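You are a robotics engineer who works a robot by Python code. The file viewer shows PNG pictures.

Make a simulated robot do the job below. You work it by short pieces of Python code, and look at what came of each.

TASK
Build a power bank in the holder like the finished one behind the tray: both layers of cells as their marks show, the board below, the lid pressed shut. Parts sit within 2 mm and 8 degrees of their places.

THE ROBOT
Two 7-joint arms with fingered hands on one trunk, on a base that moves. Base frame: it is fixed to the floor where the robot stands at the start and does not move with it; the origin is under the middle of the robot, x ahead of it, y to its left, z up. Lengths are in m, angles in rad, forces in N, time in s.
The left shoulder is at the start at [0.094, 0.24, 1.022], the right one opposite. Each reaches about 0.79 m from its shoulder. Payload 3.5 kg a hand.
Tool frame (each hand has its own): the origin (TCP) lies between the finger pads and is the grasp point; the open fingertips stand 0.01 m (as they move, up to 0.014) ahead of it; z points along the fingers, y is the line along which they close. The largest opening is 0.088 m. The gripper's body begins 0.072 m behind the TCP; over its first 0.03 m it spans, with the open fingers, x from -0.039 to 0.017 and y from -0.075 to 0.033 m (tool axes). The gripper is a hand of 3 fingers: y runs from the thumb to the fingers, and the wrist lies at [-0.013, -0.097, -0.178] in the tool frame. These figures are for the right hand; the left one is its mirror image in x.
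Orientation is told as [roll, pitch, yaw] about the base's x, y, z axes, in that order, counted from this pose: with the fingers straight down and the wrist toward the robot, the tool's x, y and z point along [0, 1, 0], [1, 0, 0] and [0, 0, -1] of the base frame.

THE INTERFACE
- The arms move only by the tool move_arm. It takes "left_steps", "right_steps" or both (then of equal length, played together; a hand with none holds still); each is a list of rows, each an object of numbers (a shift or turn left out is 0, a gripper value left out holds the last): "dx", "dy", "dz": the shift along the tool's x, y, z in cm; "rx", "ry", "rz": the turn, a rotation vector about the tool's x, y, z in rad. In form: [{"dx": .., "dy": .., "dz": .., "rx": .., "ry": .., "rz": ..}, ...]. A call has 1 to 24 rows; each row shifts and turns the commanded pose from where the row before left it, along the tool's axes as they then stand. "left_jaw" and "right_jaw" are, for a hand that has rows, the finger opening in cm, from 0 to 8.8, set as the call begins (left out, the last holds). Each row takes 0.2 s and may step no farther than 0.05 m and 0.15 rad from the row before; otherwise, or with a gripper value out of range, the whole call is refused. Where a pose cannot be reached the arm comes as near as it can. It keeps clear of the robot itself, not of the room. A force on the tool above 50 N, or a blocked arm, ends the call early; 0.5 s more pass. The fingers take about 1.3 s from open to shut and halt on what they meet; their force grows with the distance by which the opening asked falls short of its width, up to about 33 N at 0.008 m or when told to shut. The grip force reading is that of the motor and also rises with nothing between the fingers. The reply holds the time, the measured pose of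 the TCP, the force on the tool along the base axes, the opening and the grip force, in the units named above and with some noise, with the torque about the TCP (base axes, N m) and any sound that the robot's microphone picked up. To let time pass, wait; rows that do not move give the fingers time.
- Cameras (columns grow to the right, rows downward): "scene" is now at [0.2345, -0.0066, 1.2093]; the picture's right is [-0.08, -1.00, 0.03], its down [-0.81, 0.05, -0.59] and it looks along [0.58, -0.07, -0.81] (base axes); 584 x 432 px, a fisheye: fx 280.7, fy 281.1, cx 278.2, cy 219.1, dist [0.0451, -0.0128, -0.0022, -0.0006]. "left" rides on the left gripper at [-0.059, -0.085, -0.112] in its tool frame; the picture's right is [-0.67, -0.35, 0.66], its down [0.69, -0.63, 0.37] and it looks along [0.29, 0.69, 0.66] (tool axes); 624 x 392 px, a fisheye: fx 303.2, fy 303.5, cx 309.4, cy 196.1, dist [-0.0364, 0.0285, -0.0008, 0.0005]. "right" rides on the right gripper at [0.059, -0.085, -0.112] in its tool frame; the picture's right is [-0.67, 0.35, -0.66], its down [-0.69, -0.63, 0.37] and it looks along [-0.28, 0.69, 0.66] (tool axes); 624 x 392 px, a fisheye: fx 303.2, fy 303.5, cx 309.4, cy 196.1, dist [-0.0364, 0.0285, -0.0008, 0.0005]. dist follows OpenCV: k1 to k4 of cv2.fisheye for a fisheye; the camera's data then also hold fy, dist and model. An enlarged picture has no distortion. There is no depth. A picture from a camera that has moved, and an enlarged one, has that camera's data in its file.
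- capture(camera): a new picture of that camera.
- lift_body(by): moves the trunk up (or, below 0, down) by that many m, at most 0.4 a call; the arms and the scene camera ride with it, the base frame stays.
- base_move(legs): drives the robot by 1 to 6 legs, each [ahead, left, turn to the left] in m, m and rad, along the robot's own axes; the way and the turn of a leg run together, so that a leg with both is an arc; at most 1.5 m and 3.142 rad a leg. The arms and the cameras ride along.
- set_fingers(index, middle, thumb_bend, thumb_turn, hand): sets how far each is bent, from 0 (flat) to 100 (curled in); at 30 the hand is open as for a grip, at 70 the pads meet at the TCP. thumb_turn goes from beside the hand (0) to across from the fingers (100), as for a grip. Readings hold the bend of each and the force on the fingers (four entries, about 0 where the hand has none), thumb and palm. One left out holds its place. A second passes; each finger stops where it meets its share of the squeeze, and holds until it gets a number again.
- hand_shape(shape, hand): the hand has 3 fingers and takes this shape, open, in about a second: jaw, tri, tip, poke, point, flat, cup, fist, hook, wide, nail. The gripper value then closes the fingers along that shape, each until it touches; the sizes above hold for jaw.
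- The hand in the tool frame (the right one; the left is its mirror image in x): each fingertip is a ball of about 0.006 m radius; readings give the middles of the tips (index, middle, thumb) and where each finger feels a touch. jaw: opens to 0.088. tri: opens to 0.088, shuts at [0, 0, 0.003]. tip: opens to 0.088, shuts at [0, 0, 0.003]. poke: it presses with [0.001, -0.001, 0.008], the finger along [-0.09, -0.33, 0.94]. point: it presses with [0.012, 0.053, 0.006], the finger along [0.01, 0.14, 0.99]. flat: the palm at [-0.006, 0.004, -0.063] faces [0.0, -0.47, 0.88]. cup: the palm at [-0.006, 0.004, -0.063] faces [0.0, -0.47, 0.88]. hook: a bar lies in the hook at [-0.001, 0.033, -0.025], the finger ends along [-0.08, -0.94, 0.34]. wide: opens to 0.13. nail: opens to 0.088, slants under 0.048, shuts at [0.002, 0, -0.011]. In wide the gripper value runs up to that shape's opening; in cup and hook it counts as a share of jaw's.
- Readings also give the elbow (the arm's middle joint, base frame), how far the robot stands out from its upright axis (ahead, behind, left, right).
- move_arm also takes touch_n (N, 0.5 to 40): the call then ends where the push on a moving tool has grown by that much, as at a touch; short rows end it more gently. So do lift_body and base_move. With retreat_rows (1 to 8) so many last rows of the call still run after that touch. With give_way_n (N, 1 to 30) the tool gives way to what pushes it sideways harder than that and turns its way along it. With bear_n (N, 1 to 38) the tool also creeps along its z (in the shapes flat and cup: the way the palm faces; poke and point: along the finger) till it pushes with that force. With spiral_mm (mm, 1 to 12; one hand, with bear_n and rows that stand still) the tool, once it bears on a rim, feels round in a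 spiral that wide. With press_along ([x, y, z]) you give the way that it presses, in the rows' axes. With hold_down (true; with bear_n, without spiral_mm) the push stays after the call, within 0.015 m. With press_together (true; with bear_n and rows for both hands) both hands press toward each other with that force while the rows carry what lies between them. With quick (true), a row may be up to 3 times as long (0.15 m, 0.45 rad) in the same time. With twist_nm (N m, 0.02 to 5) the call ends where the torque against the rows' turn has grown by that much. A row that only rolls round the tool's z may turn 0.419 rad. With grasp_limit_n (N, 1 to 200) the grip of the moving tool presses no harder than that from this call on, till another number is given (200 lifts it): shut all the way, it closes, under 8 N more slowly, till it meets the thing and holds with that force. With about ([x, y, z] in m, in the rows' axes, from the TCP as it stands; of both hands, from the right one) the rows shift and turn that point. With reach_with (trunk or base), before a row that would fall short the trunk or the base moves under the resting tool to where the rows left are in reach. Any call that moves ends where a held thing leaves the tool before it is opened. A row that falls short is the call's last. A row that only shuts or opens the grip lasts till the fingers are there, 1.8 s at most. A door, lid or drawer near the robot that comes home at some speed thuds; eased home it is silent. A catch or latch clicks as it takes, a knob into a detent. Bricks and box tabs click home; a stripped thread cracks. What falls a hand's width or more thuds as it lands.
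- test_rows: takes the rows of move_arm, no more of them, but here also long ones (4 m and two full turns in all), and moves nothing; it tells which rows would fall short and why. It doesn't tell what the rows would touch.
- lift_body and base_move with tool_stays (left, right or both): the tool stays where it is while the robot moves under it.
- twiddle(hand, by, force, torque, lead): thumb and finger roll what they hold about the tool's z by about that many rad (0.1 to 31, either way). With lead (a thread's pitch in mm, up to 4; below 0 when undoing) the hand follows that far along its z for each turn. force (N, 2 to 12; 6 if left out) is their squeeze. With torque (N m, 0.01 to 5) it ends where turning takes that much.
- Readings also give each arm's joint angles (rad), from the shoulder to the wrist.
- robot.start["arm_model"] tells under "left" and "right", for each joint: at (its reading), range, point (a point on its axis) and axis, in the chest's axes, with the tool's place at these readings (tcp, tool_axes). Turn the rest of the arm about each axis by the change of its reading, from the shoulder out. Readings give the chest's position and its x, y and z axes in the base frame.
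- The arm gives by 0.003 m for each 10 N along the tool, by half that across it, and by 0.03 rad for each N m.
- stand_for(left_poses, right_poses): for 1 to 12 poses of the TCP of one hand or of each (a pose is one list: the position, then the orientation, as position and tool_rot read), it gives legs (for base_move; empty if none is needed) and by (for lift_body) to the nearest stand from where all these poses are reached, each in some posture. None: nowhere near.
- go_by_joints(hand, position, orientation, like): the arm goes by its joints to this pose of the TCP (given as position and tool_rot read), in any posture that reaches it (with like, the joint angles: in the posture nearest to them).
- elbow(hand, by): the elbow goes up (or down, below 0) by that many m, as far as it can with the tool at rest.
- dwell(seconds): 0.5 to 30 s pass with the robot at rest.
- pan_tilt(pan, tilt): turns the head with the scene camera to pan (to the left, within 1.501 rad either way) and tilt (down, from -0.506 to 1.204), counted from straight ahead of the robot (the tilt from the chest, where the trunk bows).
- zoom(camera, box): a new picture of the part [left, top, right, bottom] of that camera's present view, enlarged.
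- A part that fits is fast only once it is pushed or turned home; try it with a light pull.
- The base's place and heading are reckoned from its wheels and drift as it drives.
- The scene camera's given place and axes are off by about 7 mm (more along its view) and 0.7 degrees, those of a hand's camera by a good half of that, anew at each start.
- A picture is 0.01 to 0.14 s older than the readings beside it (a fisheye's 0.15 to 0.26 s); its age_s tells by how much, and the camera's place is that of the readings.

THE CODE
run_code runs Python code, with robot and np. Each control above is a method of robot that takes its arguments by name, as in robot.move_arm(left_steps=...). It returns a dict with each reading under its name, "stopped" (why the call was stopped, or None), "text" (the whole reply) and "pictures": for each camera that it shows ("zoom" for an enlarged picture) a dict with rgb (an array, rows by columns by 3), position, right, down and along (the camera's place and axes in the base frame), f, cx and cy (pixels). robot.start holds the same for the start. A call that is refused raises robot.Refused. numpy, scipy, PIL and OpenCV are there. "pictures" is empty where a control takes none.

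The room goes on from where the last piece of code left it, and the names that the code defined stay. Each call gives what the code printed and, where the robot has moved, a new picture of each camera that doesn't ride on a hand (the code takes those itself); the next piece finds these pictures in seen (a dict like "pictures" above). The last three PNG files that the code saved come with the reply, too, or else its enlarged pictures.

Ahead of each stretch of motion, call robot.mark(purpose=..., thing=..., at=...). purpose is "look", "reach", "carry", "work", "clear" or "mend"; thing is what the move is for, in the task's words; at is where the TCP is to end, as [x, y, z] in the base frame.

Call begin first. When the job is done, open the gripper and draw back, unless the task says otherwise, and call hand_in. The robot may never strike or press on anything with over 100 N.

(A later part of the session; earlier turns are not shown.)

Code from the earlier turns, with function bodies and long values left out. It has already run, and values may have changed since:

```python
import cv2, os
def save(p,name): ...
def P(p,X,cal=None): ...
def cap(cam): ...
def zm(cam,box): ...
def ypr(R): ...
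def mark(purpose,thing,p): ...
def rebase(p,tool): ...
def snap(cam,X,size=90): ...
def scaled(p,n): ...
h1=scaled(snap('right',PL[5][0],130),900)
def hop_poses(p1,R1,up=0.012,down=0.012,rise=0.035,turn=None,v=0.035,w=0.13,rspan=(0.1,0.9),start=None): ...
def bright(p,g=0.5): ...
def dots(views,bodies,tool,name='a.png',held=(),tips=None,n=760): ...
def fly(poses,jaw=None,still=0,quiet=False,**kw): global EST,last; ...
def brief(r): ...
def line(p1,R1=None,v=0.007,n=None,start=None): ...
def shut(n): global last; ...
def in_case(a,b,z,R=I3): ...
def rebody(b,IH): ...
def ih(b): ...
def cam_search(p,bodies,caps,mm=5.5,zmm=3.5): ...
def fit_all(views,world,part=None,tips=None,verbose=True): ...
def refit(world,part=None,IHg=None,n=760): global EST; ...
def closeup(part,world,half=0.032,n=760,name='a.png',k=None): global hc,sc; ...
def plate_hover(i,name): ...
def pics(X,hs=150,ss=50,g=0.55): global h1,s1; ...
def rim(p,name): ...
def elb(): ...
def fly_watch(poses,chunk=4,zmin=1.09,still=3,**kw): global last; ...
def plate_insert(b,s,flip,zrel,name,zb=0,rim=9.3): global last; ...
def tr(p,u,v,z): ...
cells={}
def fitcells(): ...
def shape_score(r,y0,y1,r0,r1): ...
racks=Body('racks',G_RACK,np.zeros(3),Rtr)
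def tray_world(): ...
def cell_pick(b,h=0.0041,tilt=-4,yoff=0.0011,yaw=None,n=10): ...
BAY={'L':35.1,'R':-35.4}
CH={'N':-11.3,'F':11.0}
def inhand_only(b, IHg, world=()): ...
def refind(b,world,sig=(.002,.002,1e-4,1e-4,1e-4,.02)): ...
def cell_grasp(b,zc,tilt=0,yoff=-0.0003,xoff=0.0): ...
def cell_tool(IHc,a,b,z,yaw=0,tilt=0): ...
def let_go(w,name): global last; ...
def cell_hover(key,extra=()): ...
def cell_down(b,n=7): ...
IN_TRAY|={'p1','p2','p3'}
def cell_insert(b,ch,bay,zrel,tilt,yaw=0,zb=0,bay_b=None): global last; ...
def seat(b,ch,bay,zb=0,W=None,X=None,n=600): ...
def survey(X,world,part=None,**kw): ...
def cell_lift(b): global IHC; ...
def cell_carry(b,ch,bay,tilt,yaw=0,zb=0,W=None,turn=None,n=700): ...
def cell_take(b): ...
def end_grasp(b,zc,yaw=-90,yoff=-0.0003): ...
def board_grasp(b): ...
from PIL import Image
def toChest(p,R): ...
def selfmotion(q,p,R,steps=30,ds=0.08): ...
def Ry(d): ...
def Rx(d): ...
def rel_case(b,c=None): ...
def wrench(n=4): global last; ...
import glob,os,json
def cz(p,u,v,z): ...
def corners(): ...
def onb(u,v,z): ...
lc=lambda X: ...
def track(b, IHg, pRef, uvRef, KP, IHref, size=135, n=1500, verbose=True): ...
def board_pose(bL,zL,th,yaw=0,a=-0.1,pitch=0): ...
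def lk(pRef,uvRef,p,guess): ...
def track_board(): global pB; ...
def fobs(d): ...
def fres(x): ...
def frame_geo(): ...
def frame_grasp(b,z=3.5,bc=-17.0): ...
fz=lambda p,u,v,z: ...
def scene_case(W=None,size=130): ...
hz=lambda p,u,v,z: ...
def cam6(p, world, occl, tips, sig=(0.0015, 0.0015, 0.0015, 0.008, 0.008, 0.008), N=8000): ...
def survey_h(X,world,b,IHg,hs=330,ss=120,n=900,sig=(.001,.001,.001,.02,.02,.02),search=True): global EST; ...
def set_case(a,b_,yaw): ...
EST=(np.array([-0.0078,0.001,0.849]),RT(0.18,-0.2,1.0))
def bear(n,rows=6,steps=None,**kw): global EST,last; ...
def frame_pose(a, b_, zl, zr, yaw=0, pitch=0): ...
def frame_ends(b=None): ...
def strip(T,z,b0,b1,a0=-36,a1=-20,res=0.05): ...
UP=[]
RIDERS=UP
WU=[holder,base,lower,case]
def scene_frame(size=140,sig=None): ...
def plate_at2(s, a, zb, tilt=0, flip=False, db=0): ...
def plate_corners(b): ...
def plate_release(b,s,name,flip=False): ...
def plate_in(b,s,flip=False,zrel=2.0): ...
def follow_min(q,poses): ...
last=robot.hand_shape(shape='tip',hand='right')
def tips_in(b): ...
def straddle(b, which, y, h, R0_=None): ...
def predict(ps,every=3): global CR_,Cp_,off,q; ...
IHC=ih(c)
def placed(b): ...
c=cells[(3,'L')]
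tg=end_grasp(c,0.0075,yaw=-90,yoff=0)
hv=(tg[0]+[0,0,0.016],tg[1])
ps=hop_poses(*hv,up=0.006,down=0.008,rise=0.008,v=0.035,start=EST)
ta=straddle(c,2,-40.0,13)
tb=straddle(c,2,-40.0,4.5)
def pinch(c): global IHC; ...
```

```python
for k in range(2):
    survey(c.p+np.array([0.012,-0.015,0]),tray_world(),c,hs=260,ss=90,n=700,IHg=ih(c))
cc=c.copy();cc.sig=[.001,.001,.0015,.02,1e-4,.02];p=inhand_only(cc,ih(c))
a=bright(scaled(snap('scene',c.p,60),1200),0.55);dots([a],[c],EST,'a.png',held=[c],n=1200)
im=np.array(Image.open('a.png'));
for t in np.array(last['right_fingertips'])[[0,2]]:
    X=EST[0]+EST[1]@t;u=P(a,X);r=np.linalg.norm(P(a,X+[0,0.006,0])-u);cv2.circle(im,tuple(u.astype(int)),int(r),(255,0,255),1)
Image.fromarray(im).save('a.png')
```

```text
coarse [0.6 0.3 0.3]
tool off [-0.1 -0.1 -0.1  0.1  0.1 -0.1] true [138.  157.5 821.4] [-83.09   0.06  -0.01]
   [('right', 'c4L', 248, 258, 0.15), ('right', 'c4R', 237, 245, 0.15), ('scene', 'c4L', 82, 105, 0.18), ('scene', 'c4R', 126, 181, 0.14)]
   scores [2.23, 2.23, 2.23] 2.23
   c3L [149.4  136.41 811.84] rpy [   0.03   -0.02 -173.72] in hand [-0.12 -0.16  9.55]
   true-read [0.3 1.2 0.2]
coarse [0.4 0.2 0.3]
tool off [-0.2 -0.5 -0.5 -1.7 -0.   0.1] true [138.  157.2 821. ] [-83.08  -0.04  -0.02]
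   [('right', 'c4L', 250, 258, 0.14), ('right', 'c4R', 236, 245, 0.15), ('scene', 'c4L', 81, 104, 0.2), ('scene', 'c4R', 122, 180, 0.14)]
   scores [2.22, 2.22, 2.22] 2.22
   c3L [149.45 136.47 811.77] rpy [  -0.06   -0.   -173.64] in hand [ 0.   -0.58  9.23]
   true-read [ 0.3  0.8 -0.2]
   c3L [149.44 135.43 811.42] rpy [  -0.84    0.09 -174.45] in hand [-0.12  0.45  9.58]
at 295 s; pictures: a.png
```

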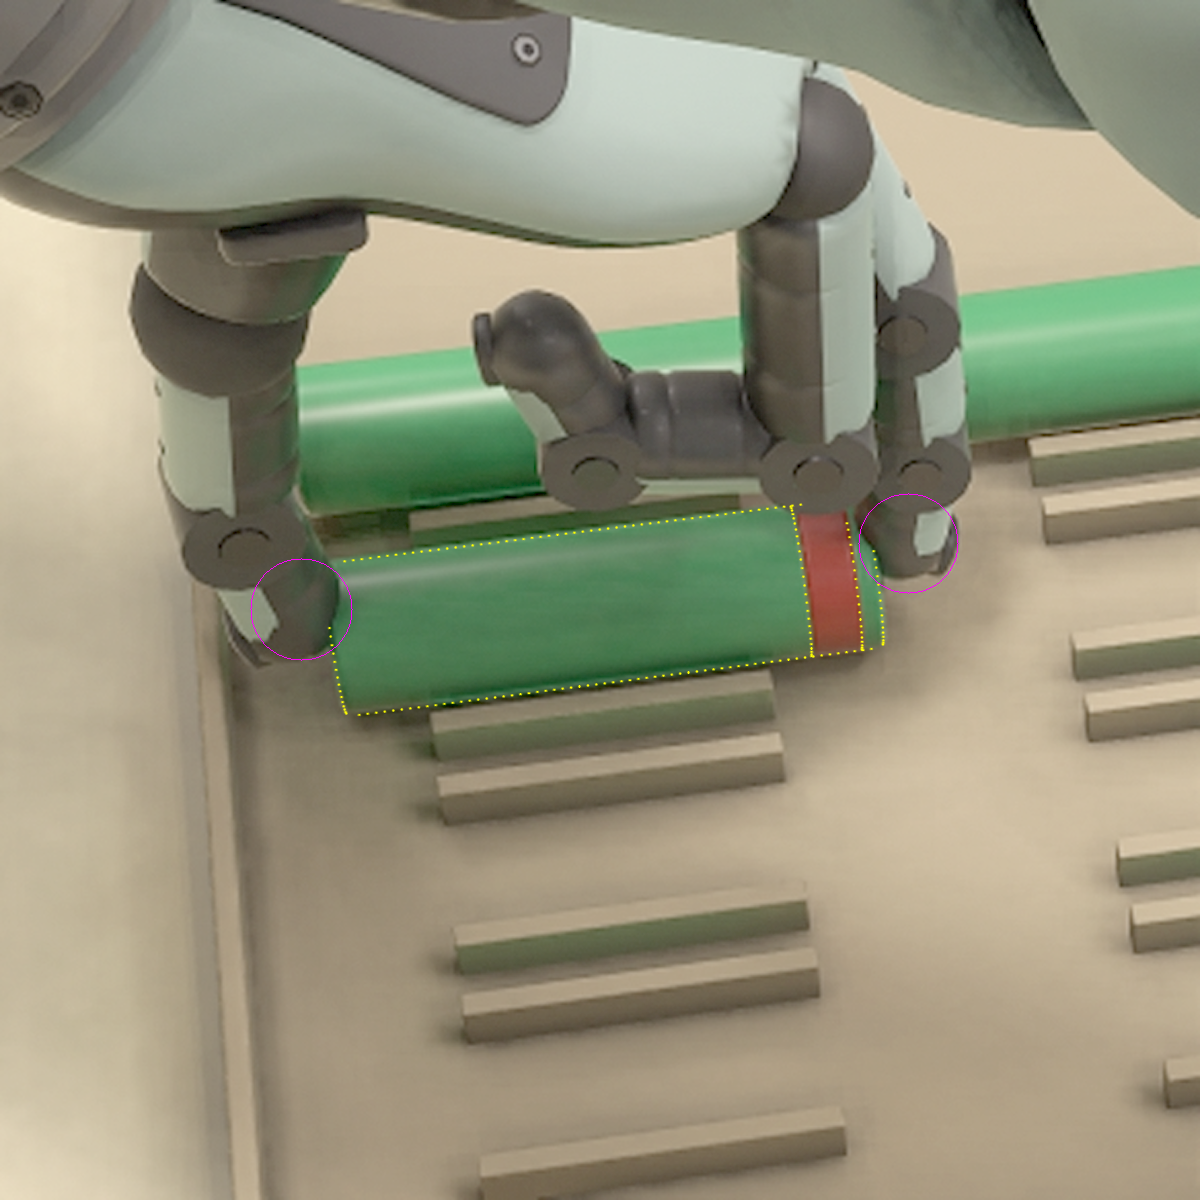

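```python
mark('mend','cell',EST[0]-[0,0,0.002])
fly(line(EST[0]-[0,0,0.0021],n=1),jaw=7.0,still=2,touch_n=4)
pinch(c)
```

```text
t 296.0 read [138.3 156.1 819.5] [-83.   -0.1   0.5] est [138.  157.2 818.9] F [ 0.5 -0.8  0.4] w 0.0681 g 0.1 ff [0.0, 0.1, 0.1, 0.1, 0.4, 0.1] 
   > right_mean force: [0.37, -0.09, 0.46]
   > right_touch: [-, -, [0.0037, -0.0445, 0.0082]]
   > stops so far: 1
t 297.1 read [138.3 156.2 818.9] [-83.   -0.1   0.5] est [138.  157.2 818.9] F [ 0.8 -0.4  1.8] w 0.0623 g 10.0 ff [8.3, 0.1, 0.0, 0.1, 8.2, 0.0] 
   > right_mean force: [0.2, -0.17, 0.42]
   > right_touch: [[-0.0002, 0.032, 0.0043], -, [-0.0002, -0.0328, 0.0029]]
   > stops so far: 1
   tips [[-0.0001, 0.0348, 0.0026], [-0.0082, -0.0034, -0.0442], [0.0004, -0.0368, 0.003]]
coarse [-0.3  0.2  0.8]
tool off [-0.1 -0.2 -0.4 -1.5 -0.1 -0.2] true [137.8 157.1 819.3] [-83.09  -0.12  -0.02]
   [('right', 'c4L', 248, 258, 0.13), ('right', 'c4R', 233, 245, 0.13), ('scene', 'c4L', 77, 102, 0.17), ('scene', 'c4R', 113, 181, 0.17)]
   scores [2.16, 2.16, 2.16] 2.17
   c3L [149.41 137.26 811.96] rpy [  -0.49    0.06 -173.25] in hand [ 0.29 -1.39  7.34]
   true-read [-0.5  0.9  0.4]
at 297 s; pictures: scene, a.png
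```

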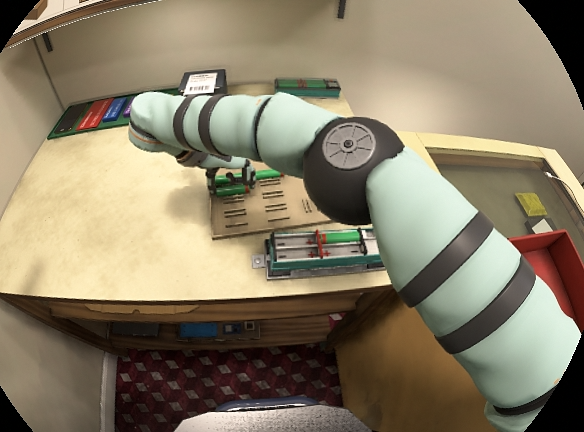

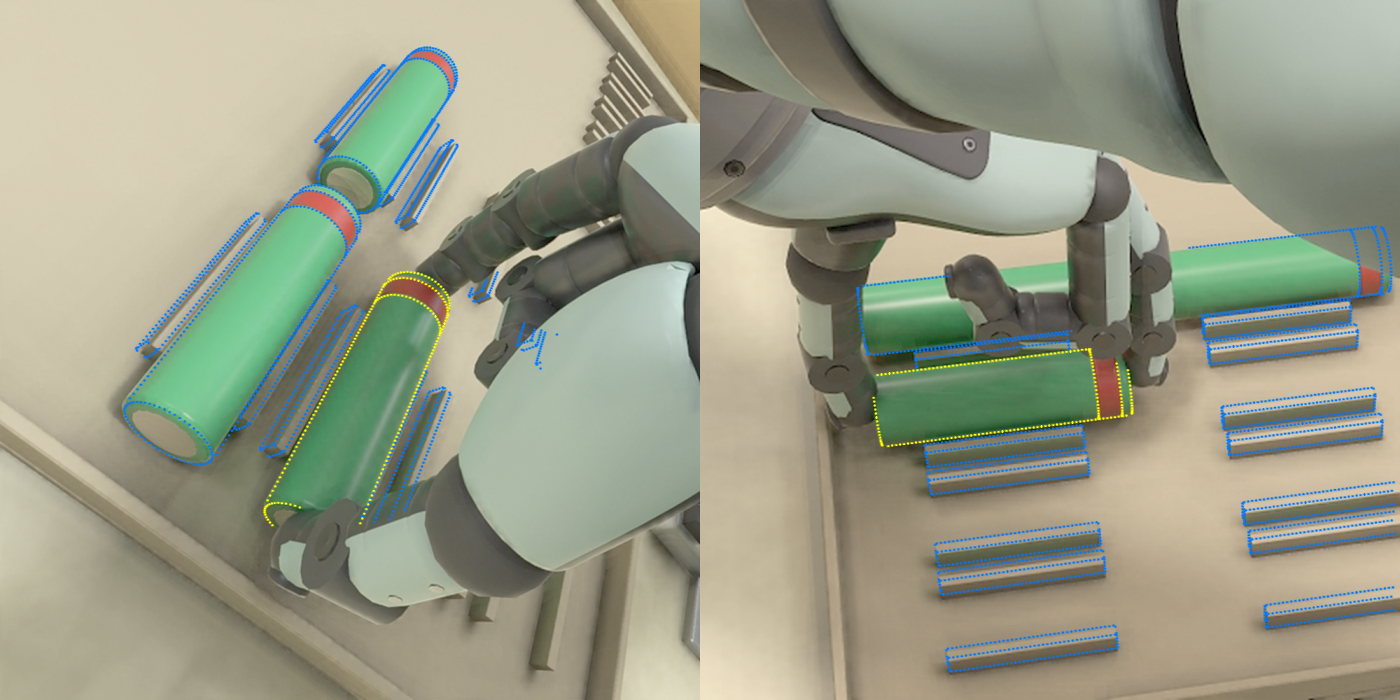

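```python
def carry_cell(c,ch,bay,yaw,turn=None,watch=False,**kw):
    tg=cell_tool(IHC,CH[ch],BAY[bay],32,yaw,0)
    ps=hop_poses(*tg,up=0.02,down=0.006,rise=kw.get('rise',0.018),turn=turn,v=0.016,w=0.12,rspan=(0.05,0.9),start=EST)
    mark('carry','cell',cell_tool(IHC,CH[ch],BAY[bay],21.3,yaw,0)[0])
    (fly_watch(ps,chunk=kw.get('chunk',7),zmin=1.10) if watch else fly(ps,still=3));print(elb())
    c.sig=[.001,.001,.0015,.04,1e-4,.04]
    survey(in_case(CH[ch]/2,BAY[bay],18)[0],WU+UP,c,hs=230,ss=85,n=800,IHg=IHC);rel_case(c)
carry_cell(c,'F','L',-90)
```

```text
t 301.9 read [  1.4  50.6 873. ] [-89.8  -0.2   0.4] est [  0.6  53.3 873.4] F [-0.2 -0.7 -0.5] w 0.0626 g 10.2 ff [8.3, 0.0, 0.1, 0.1, 8.3, 0.0] 
   > right_mean force: [0.05, 0.08, -0.51]
   > right_touch: [[-0.0003, 0.0311, 0.0038], -, [-0.0003, -0.0321, 0.0028]]
   > stops so far: 1
[-0.0434 -0.1296  1.134 ]
coarse [-1.4 -1.9 -1.2]
tool off [-0.1 -0.7 -0.5  7.8 -1.  -0.1] true [ -0.6  49.9 871.5] [-89.99  -0.1    0.06]
   [('right', 'holder', 246, 265, 0.11), ('right', 'base', 558, 606, 0.08), ('right', 'frame', 2011, 2091, 0.07), ('scene', 'holder', 273, 277, 0.11), ('scene', 'base', 429, 452, 0.11), ('scene', 'frame', 1651, 1818, 0.12)]
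   frame [ -0.19   0.19 833.68] rpy [ 0.04  0.17 -0.23] sd [0.03 0.02 0.06] [0.03 0.03 0.02]
   scores [2.14, 2.14, 2.14] 2.13
   c3L [  9.67  31.94 863.78] rpy [ -1.22   0.15 179.93] in hand [ 0.3  -1.34  7.68]
   true-read [-2.  -0.8 -1.5]
   c3L in frame [ 9.64 31.81 30.11] rpy [  -1.18    0.32 -179.84]
at 302 s; pictures: scene, a.png
```

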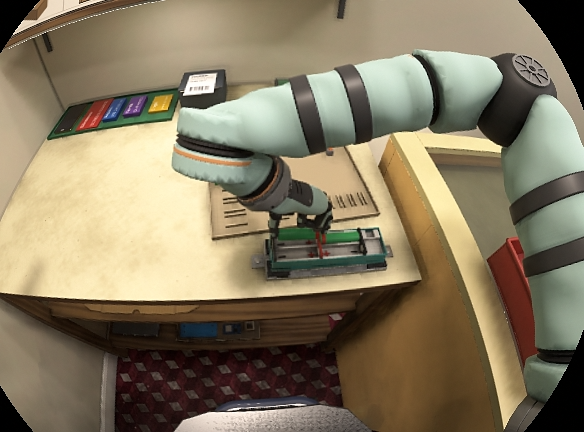

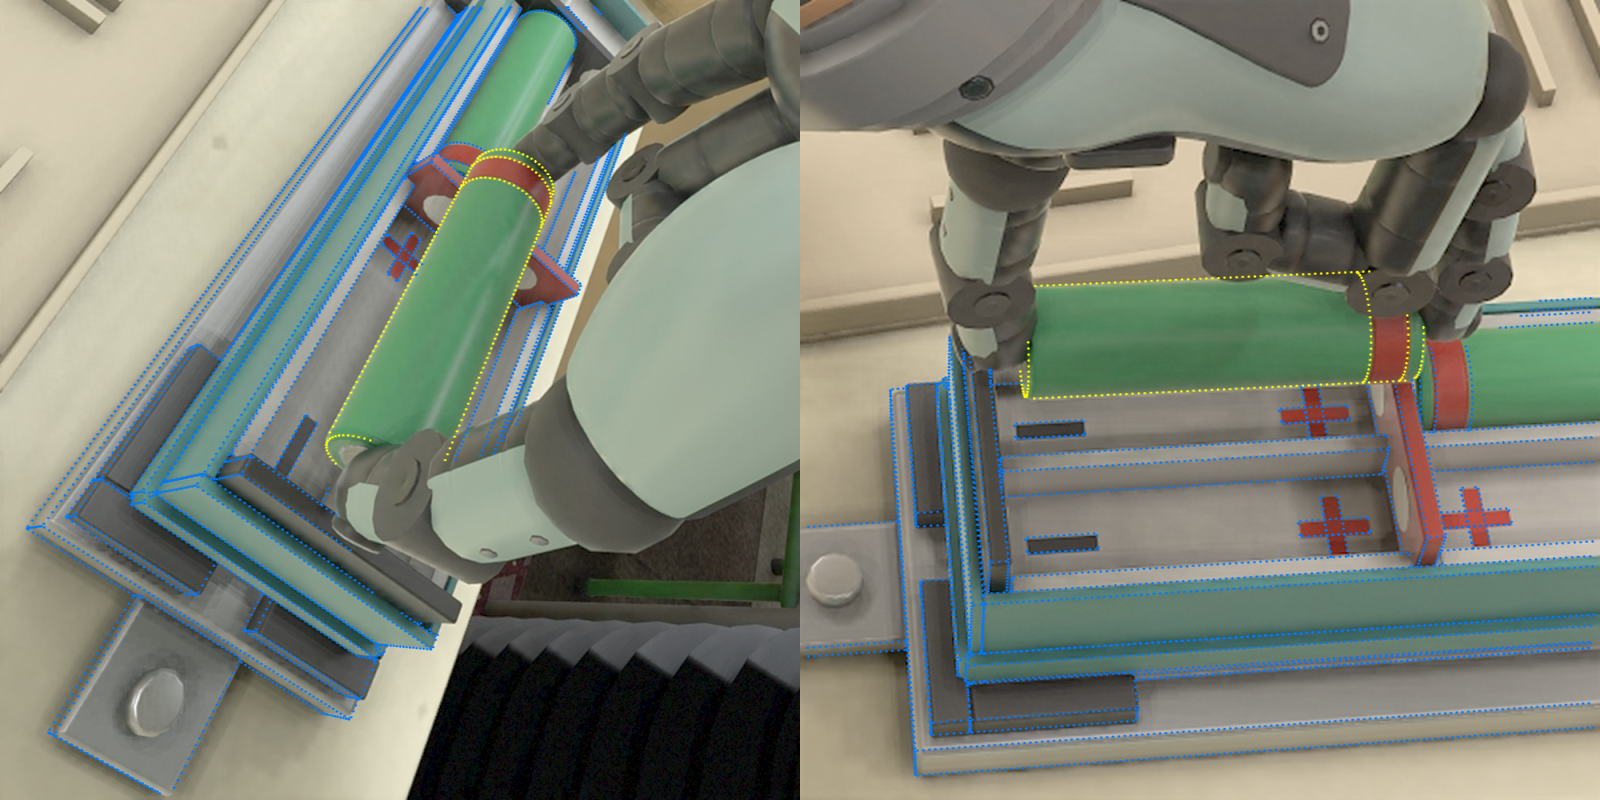

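```python
def lower_cell(c,ch,bay,yaw,zrel=21.3,bb=None):
    global IHC
    IHC=ih(c);bb=BAY[bay] if bb is None else bb
    t1=cell_tool(IHC,CH[ch],bb,29,yaw,0);t2=cell_tool(IHC,CH[ch],bb,zrel,yaw,0)
    fly(line(*t1,n=2)+line(*t2,v=0.004,start=t1),touch_n=3)
    survey(in_case(CH[ch]/2,BAY[bay],18)[0],WU+UP,c,hs=230,ss=85,n=800,IHg=IHC);rel_case(c)
lower_cell(c,'F','L',-90,bb=35.3)
```

```text
t 303.2 read [  2.8  55.6 863.8] [-89.8  -1.3   0.6] est [  0.7  53.5 862.7] F [ 0.1  0.5 -0.4] w 0.0626 g 9.9 ff [8.4, 0.0, 0.0, 0.1, 8.3, 0.0] 
   > right_touch: [[0.0002, 0.032, 0.0037], -, [0.0002, -0.0316, 0.0033]]
   > stops so far: 1
coarse [-0.2  0.4  1. ]
tool off [-0.1 -0.2 -0.1  3.8 -4.   2. ] true [  0.9  54.8 863.8] [-90.05  -1.07   0.23]
   [('right', 'holder', 242, 265, 0.08), ('right', 'base', 553, 589, 0.07), ('right', 'frame', 1844, 1961, 0.07), ('scene', 'holder', 267, 277, 0.1), ('scene', 'base', 432, 452, 0.11), ('scene', 'frame', 1623, 1768, 0.12)]
   frame [ -0.14   0.18 833.57] rpy [ 0.03  0.19 -0.24] sd [0.03 0.02 0.06] [0.03 0.03 0.02]
   scores [2.14, 2.14, 2.14] 2.14
   c3L [ 11.2   36.69 855.99] rpy [  0.18   0.3  179.82] in hand [ 0.23 -1.35  7.77]
   true-read [-1.9 -0.9 -0. ]
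   c3L in frame [11.12 36.56 22.44] rpy [   0.21    0.49 -179.93]
at 303 s; pictures: scene, a.png
```

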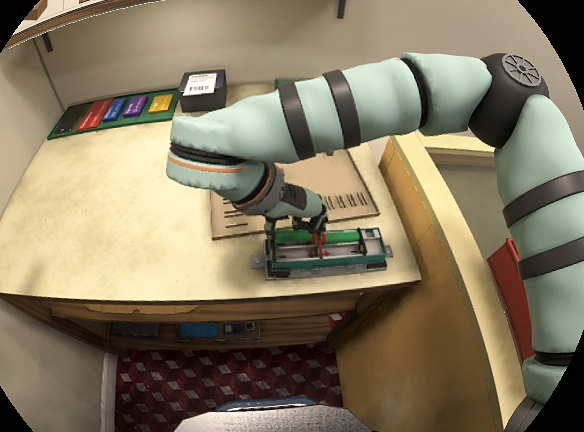

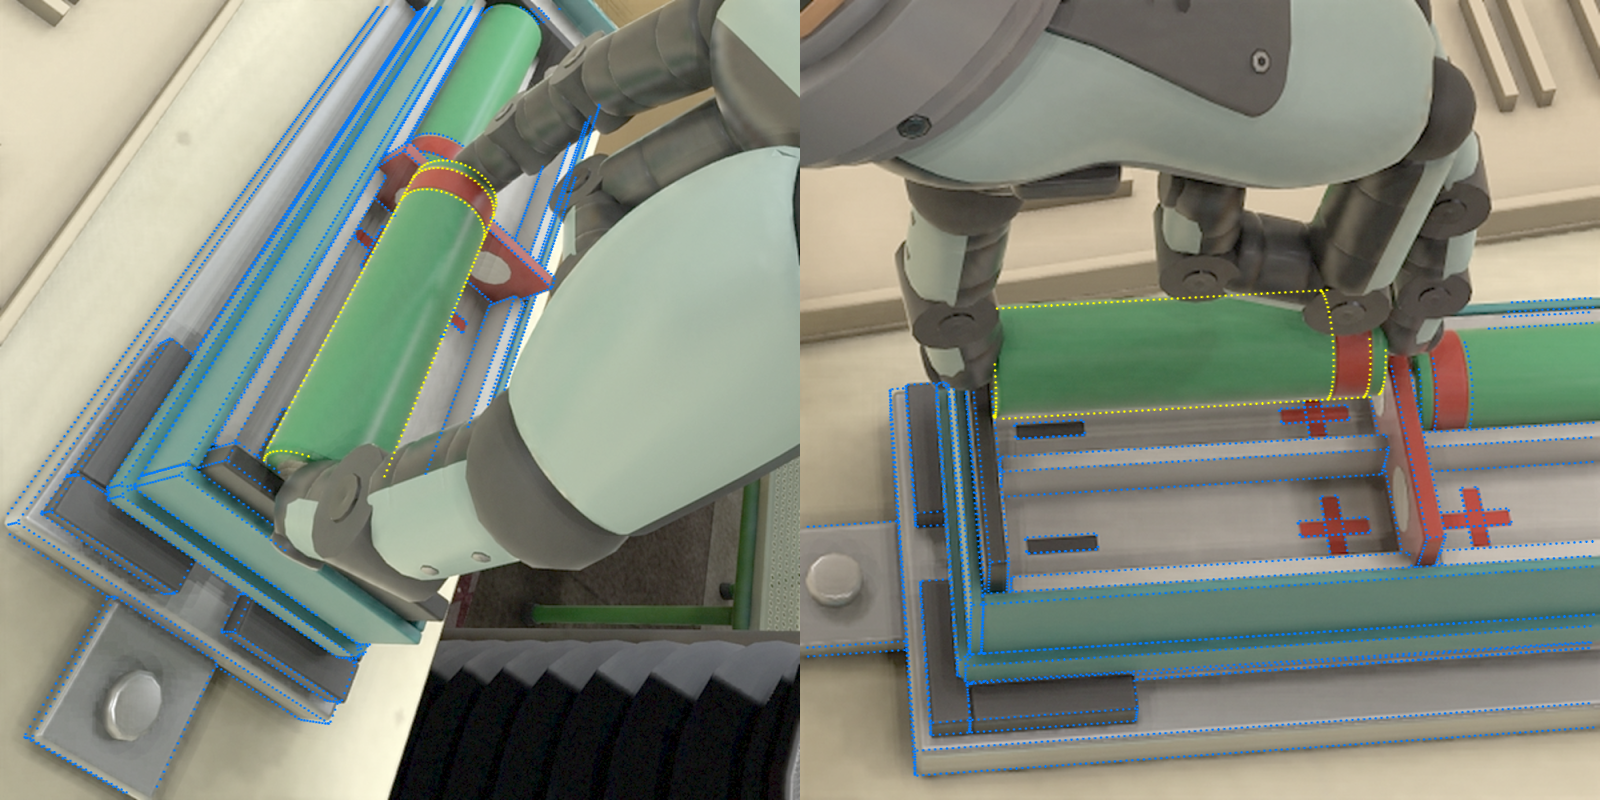

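```python
IHC=ih(c)
fly(line(*cell_tool(IHC,CH['F'],35.5,21.3,-90,0),n=1),still=1,touch_n=3)
let_go(7.9,'cell')
seat(c,'F','L',W=WU+UP,n=800);rel_case(c)
```

```text
t 304.0 read [  2.9  53.1 861.8] [-89.7  -1.1   0.1] est [  0.8  53.7 862.6] F [ 0.5  0.4 -0.9] w 0.0626 g 9.9 ff [8.5, 0.1, 0.0, 0.1, 8.3, 0.0] 
   > right_touch: [[-0.0001, 0.0319, 0.004], -, [0.0001, -0.0317, 0.0039]]
   > stops so far: 1
t 305.3 read [  2.9  53.1 861.6] [-89.7  -1.1   0.1] est [  0.8  53.7 862.6] F [-0.1  0.2 -0.4] w 0.08 g 0.0 ff [0.0, 0.1, 0.0, 0.0, 0.0, 0.0] 
   > right_mean force: [-0.18, 0.0, -0.05]
   > stops so far: 1
coarse [ 0.  -0.5 -0.1]
tool off [ 0.1 -0.  -0.4 -3.1  5.3  0.3] true [  1.2  52.7 861.4] [-90.09  -1.04  -0.3 ]
   [('right', 'holder', 168, 193, 0.06), ('right', 'base', 352, 409, 0.12), ('right', 'frame', 1452, 1712, 0.08), ('right', 'c3L', 198, 218, 0.1), ('scene', 'holder', 257, 264, 0.09), ('scene', 'base', 359, 371, 0.08), ('scene', 'frame', 1546, 1721, 0.11), ('scene', 'c3L', 154, 177, 0.07)]
   frame [ -0.14   0.19 833.61] rpy [ 0.02  0.19 -0.26] sd [0.03 0.03 0.07] [0.03 0.03 0.02]
   c3L [ 11.02  35.2  842.01] rpy [ -0.04  -0.19 179.75] sd [0.05 0.05 0.1 ] [0.16 0.01 0.1 ]
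   true-read [-1.7 -0.4 -0.2]
   c3L in frame [10.97 35.06  8.42] rpy [  -0.02   -0.   -179.99]
at 305 s; pictures: scene, a.png
```

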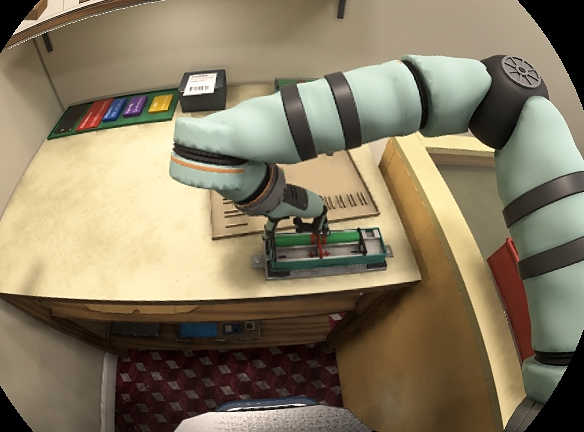

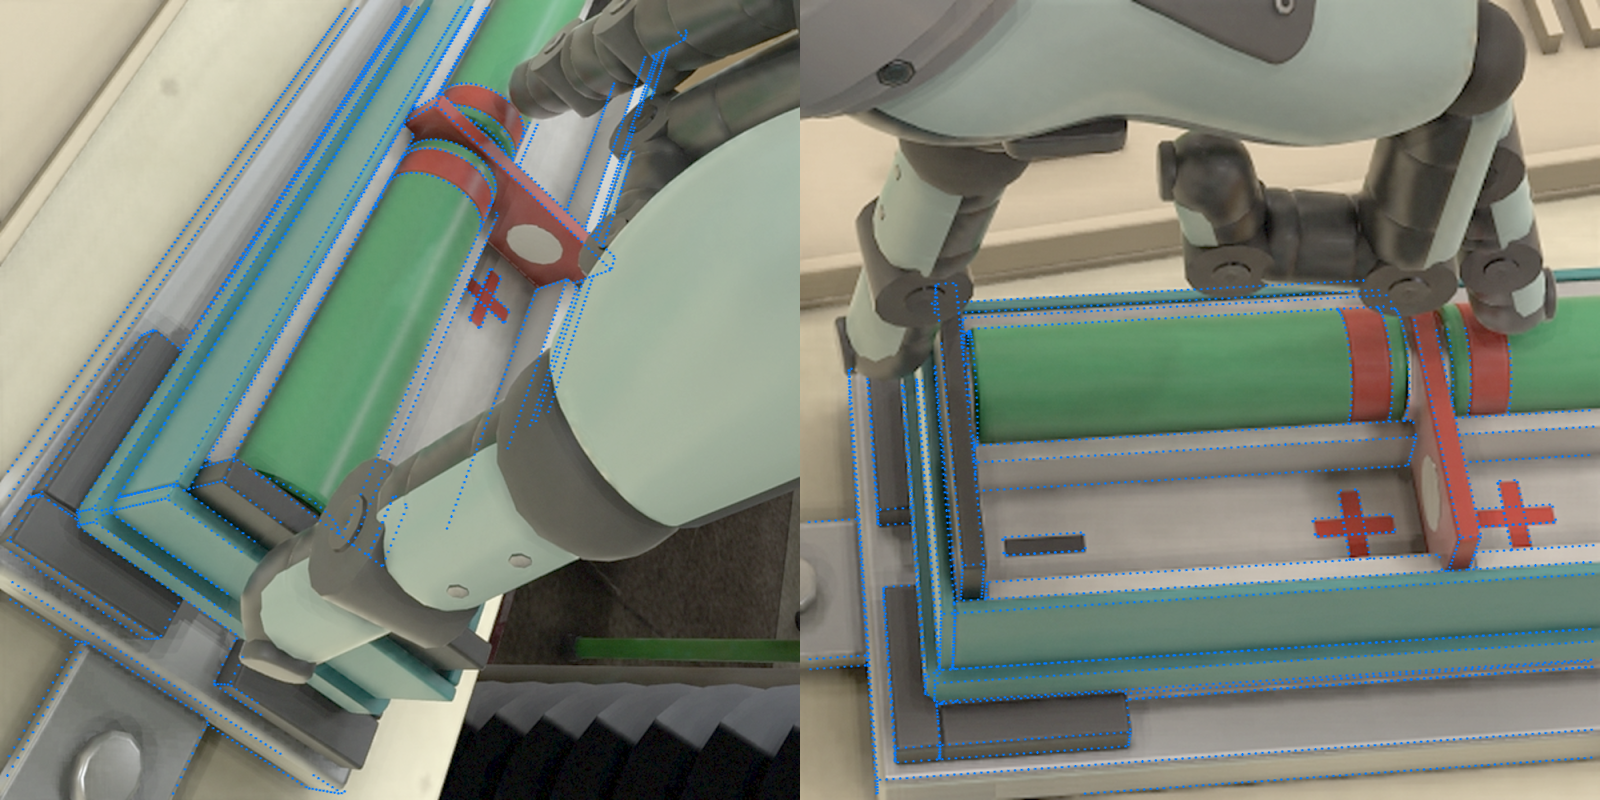

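```python
placed(c)
c=cells[(4,'R')];cL=cells[(4,'L')];print((c.R.T@(cL.p-c.p)*1e3).round(2))
tg=end_grasp(c,0.0075,yaw=-90,yoff=-0.004);hv=(tg[0]+[0,0,0.016],tg[1]);print(hv[0]*1e3,ypr(hv[1]))
ps=hop_poses(*hv,up=0.006,down=0.008,rise=0.008,v=0.035,start=EST)
mark('reach','cell',tg[0])
fly(ps,jaw=7.1,still=3);print(elb(),last['right_fingertips'])
survey(c.p+np.array([0.0,0.025,0]),tray_world(),hs=260,ss=90,n=800);tips_in(c)
```

```text
[  0.17 -76.68  -0.  ]
[179.4171  83.8908 835.4   ] [-83.0312   0.       0.    ]
t 308.5 read [181.1  87.6 838.6] [-83.   -0.5   0.7] est [179.4  83.9 835.4] F [ 0.1 -0.3  0.5] w 0.0711 g 0.1 ff [0.1, 0.1, 0.1, 0.0, 0.0, 0.0] 
   > right_mean force: [0.18, 0.21, -0.1]
   > stops so far: 1
[-0.0469 -0.0199  1.0811] [[-0.0005, 0.0399, 0.0032], [-0.0072, -0.0033, -0.0392], [-0.0006, -0.0421, 0.0031]]
coarse [2.2 2.  0.1]
tool off [-0.2  0.1  0.1 -4.4 -0.5 -1.1] true [181.5  87.7 837.1] [-83.1   -0.26  -0.  ]
   [('right', 'c4L', 138, 142, 0.13), ('right', 'c4R', 222, 229, 0.15), ('scene', 'c4L', 225, 228, 0.11), ('scene', 'c4R', 247, 258, 0.17)]
   true-read [ 0.4  0.  -1.5]
   index [-1.66 40.4  22.19] thumb [ -1.65 -41.6   21.93]
at 308 s; pictures: scene, a.png
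```

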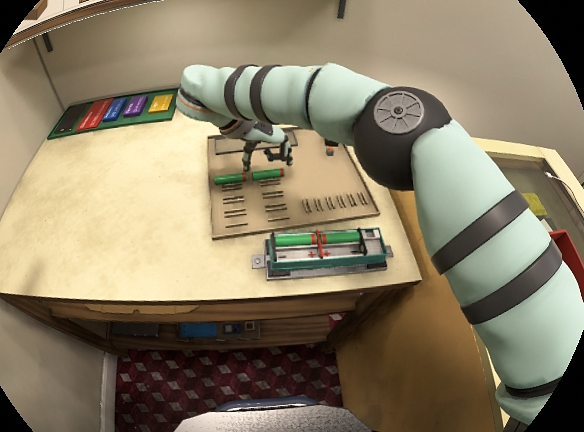

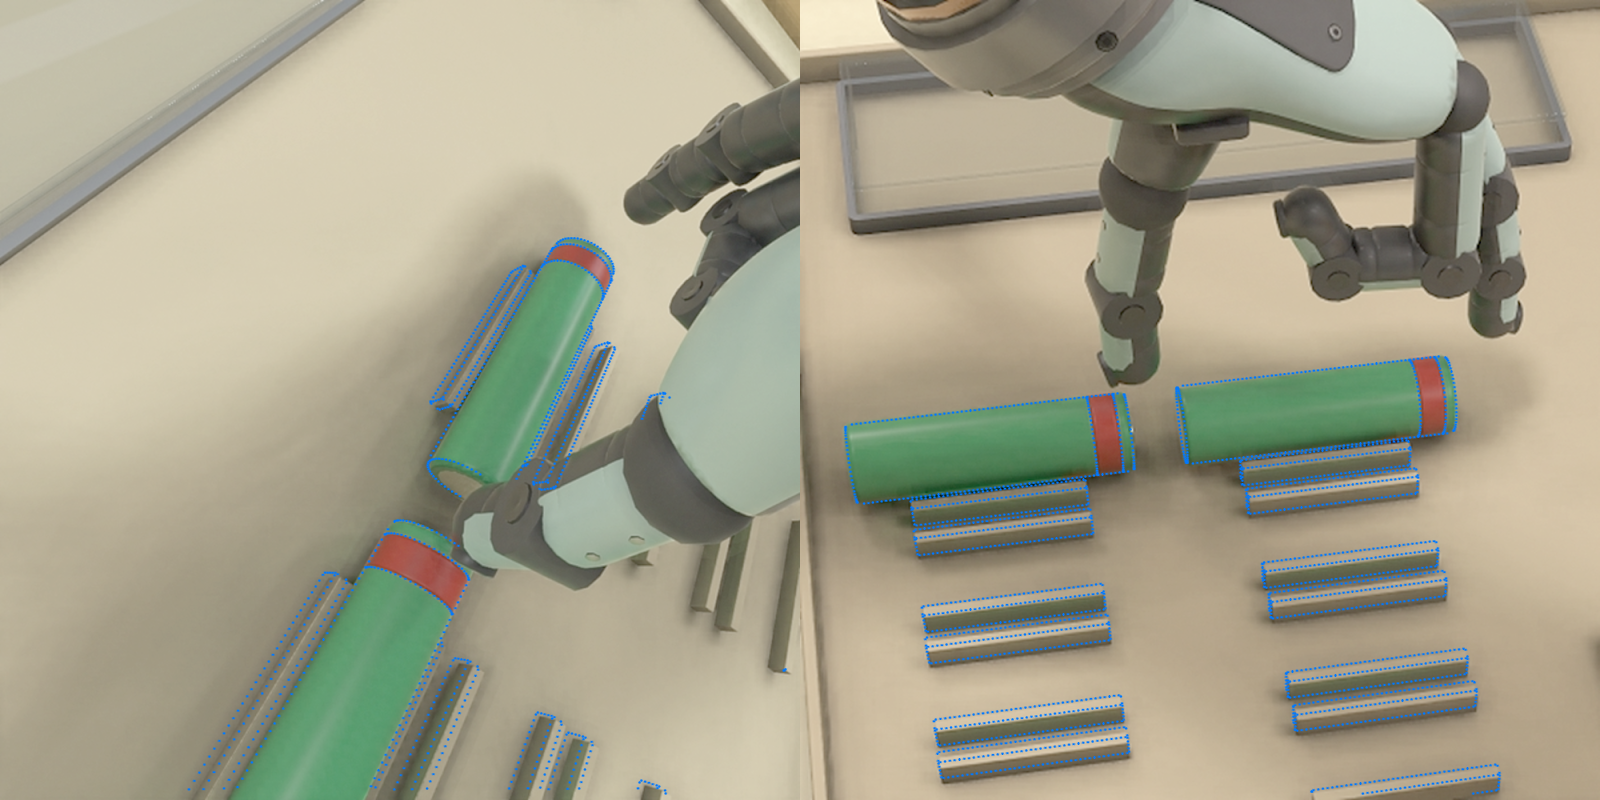

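```python
fly(line(*straddle(c,2,-37.6,17.5),v=0.006),still=3)
survey(c.p+np.array([0.0,0.025,0]),tray_world(),hs=260,ss=90,n=800);tips_in(c)
adj=h1.get('adj');print(adj, h1['tool'][0], EST[0])
LV=[]
def lidview(X,size):
    p=rebase(snap('right',np.array(X),size),EST);LV.append(p);return p
w=rebase(cap('right'),EST);save(w,'b.png');print(P(w,np.array([0.292,0.2,0.81])) if False else '')
```

```text
t 309.7 read [179.3  83.  832.6] [-83.   -0.1   0.7] est [180.3  83.5 832.5] F [ 0.3 -0.7 -0.5] w 0.0711 g 0.1 ff [0.0, 0.0, 0.0, 0.1, 0.1, 0.0] 
   > right_mean force: [-0.33, -0.16, 0.04]
   > stops so far: 1
coarse [ 0.2 -0.   0.8]
tool off [ 0.   0.   0.  -2.3 -0.3  1.4] true [179.7  83.1 833. ] [-83.02  -0.13   0.  ]
   [('right', 'c4L', 142, 144, 0.1), ('right', 'c4R', 214, 226, 0.13), ('scene', 'c4L', 225, 228, 0.11), ('scene', 'c4R', 235, 243, 0.2)]
   true-read [0.5 0.2 0.4]
   index [ 0.58 44.68 18.01] thumb [  0.69 -37.32  17.91]
[-0.0001  0.0004 -0.0001 -0.0023 -0.0003  0.0014] [0.1797 0.0831 0.833 ] [0.1797 0.0831 0.833 ]
at 310 s; pictures: scene, a.png, b.png
```

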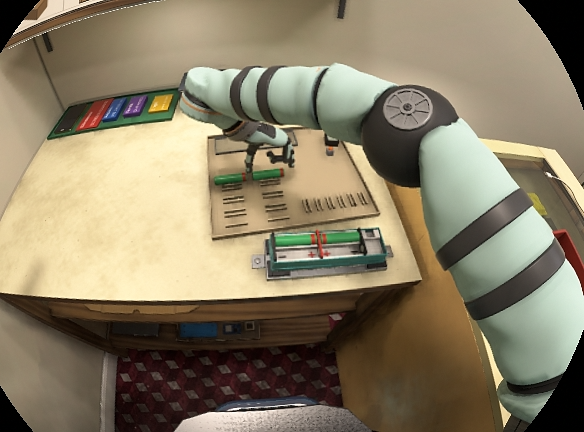

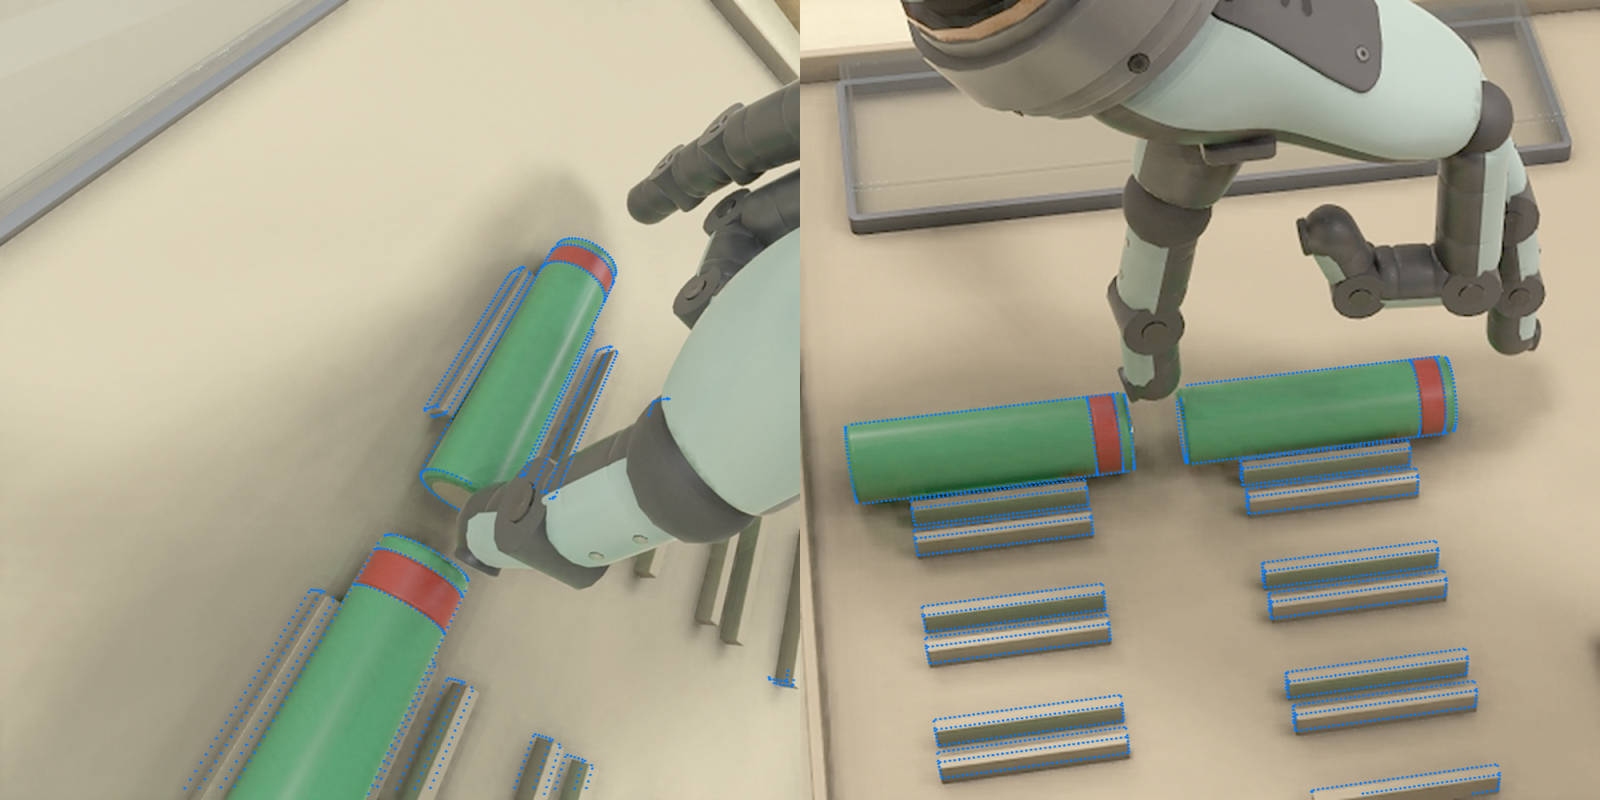

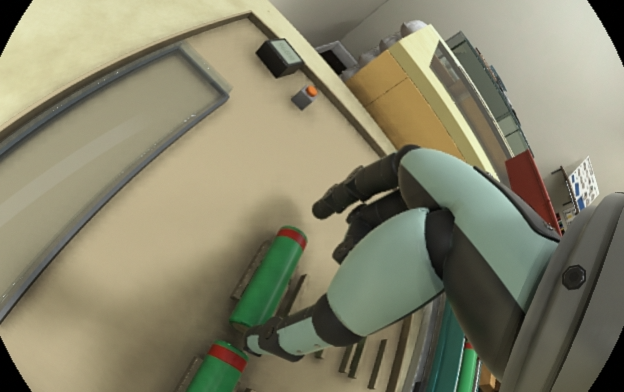

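```python
def hz(box):
    p=rebase(zm('right',box),EST);LV.append(p);return p
a=hz([130,15,250,135]);b=hz([10,60,190,240]);d_=hz([240,25,340,125])
Image.fromarray(np.concatenate([bright(scaled(x,700),0.6)['rgb'] for x in (a,b)],1)).save('b.png')
ta=straddle(c,2,-37.4,12.0);tb=straddle(c,2,-34.3,3.9)
fly(line(*ta,v=0.004)+line(*tb,v=0.004,start=ta),still=1,touch_n=4);tips_in(c)
def pinch(c,dX=(0.012,-0.015,0)):
    global IHC
    shut(10);T=np.array(last['right_fingertips']);m=EST[0]+EST[1]@((T[0]+T[2])/2)
    c.p=c.p+c.R[:,1]*((m-c.p)@c.R[:,1]);IN_TRAY.discard(c.name);c.sig=[.0005,.001,.0005,.01,1e-4,.01]
    im=Image.open('b.png').copy() if os.path.exists('b.png') else None
    survey(c.p+np.array(dX),tray_world(),c,hs=260,ss=90,n=700,IHg=ih(c));IHC=ih(c)
    return im
if not last['stopped']:
    im=pinch(c,(0,0.025,0));im.save('b.png')
```

```text
t 311.6 read [180.9  79.8 820.5] [-82.8  -0.1   0.7] est [180.7  80.2 818.9] F [0.3 0.4 0.1] w 0.0701 g 0.0 ff [0.1, 0.1, 0.1, 0.0, 0.2, 0.1] 
   > stops so far: 1
   index [-0.   47.7   3.85] thumb [ -0.4  -33.7    4.75]
t 312.9 read [180.1  79.5 821.1] [-83.1  -0.2   0.7] est [180.7  80.2 818.9] F [0.1 0.  2.8] w 0.0619 g 9.9 ff [9.0, 0.0, 0.1, 0.0, 8.9, 0.0] 
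   > right_mean force: [0.25, 0.21, 0.81]
   > right_touch: [[-0.0006, 0.0318, 0.0055], -, [0.0, -0.0333, 0.0033]]
   > stops so far: 1
   tips [[-0.0008, 0.0351, 0.0032], [-0.0078, -0.0029, -0.0454], [-0.0006, -0.0368, 0.0022]]
coarse [1.5 0.8 2.2]
tool off [0.1 0.2 0.1 0.2 0.  1.7] true [182.1  80.8 822.2] [-83.     0.01   0.  ]
   [('right', 'c4L', 127, 129, 0.07), ('scene', 'c4L', 224, 228, 0.09)]
   scores [1.91, 1.91, 1.91] 1.96
   c4R [191.1   58.93 813.78] rpy [  -0.54    0.06 -174.25] in hand [-1.31 -0.18  8.42]
   true-read [1.9 1.3 1.1]
at 313 s; pictures: scene, a.png, b.png
```

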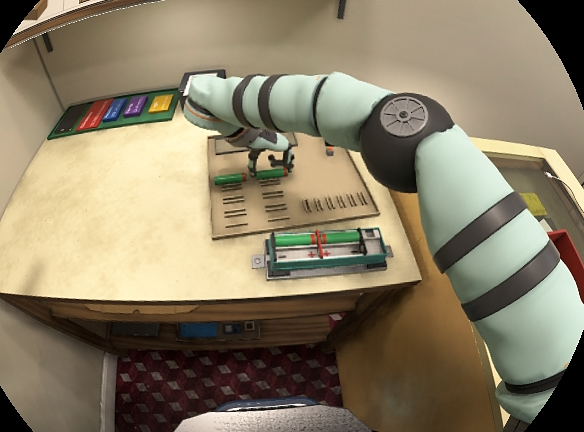

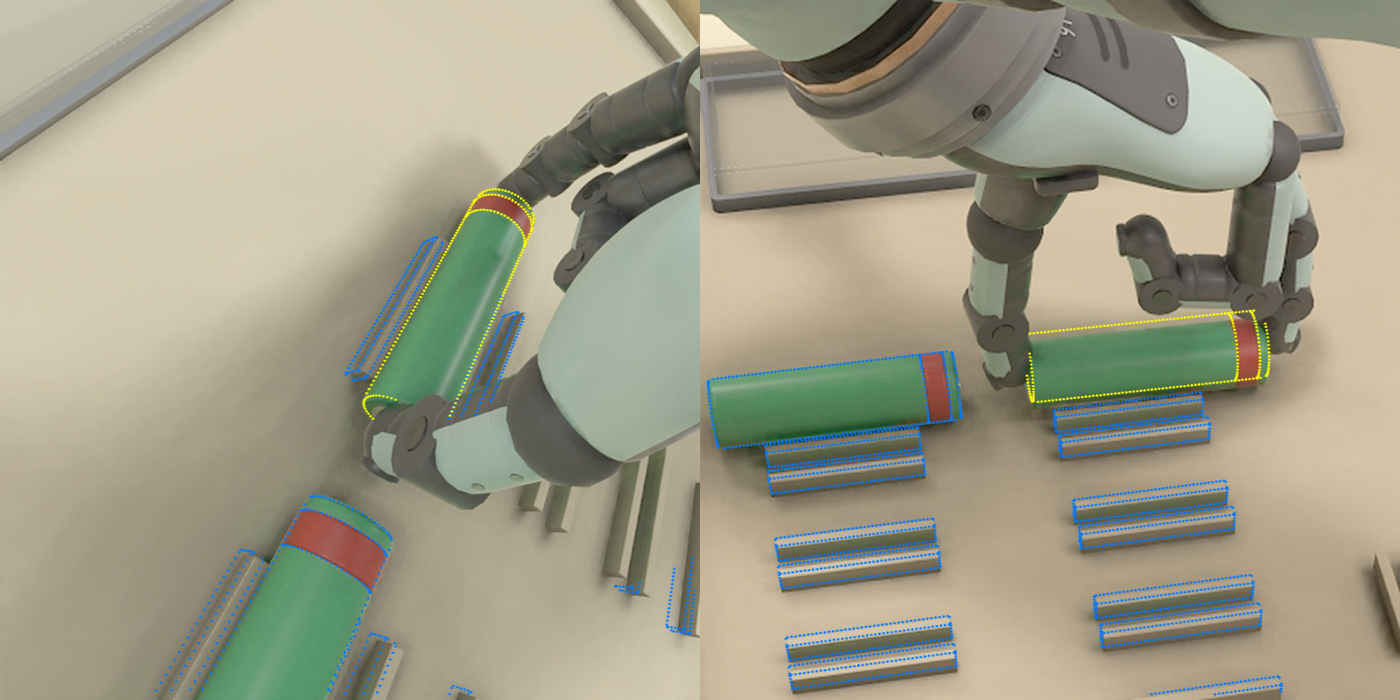

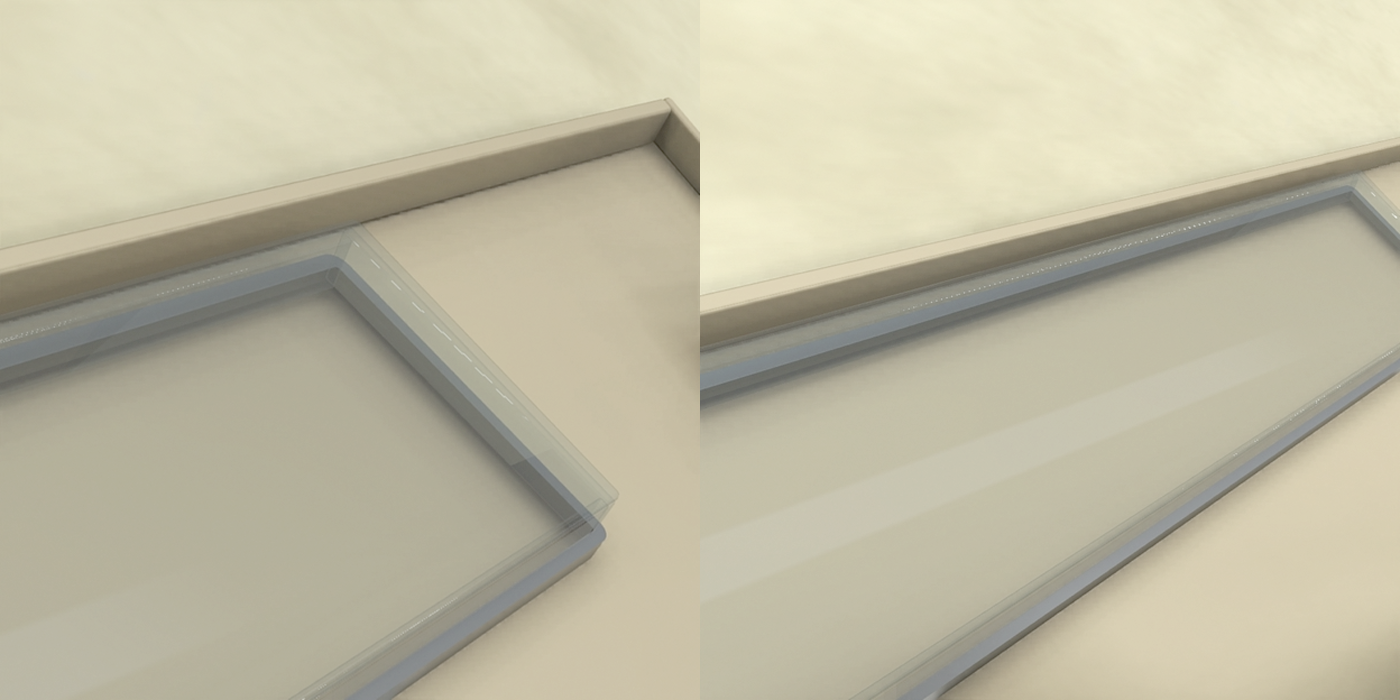

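```python
for k in range(2):
    cc=c.copy();cc.sig=[.001,.001,.0015,.02,1e-4,.02];p=inhand_only(cc,ih(c))
c.p[2]=0.8119;c.sig=[.0007,.001,.0002,.005,1e-4,.01]
EST=(EST[0]-[0.001,0,0.0015],EST[1])
racks.use=True
survey(c.p+np.array([0,0.025,0]),tray_world(),c,hs=260,ss=90,n=800,IHg=ih(c));racks.use=False
```

```text
c4R [191.25  59.15 814.27] rpy [  -0.8     0.09 -174.46] in hand [-1.14 -0.38  7.93]
   c4R [191.22  59.12 814.23] rpy [  -0.7     0.08 -174.44] in hand [-1.18 -0.35  7.97]
coarse [ 1.2 -0.1 -1.2]
tool off [ 0.  -0.  -0.2 -1.  -0.3  1.6] true [182.3  80.3 819.7] [-82.91  -0.05   0.01]
   [('right', 'c4L', 90, 127, 0.18), ('right', 'racks', 368, 473, 0.16), ('scene', 'c4L', 158, 228, 0.11), ('scene', 'racks', 1580, 1691, 0.2)]
   scores [2.16, 2.16, 2.16] 2.22
   c4R [191.68  58.84 811.59] rpy [  -0.4     0.07 -174.39] in hand [-0.88 -0.54  8.11]
   true-read [ 2.1  0.9 -1.4]
at 313 s; pictures: a.png
```

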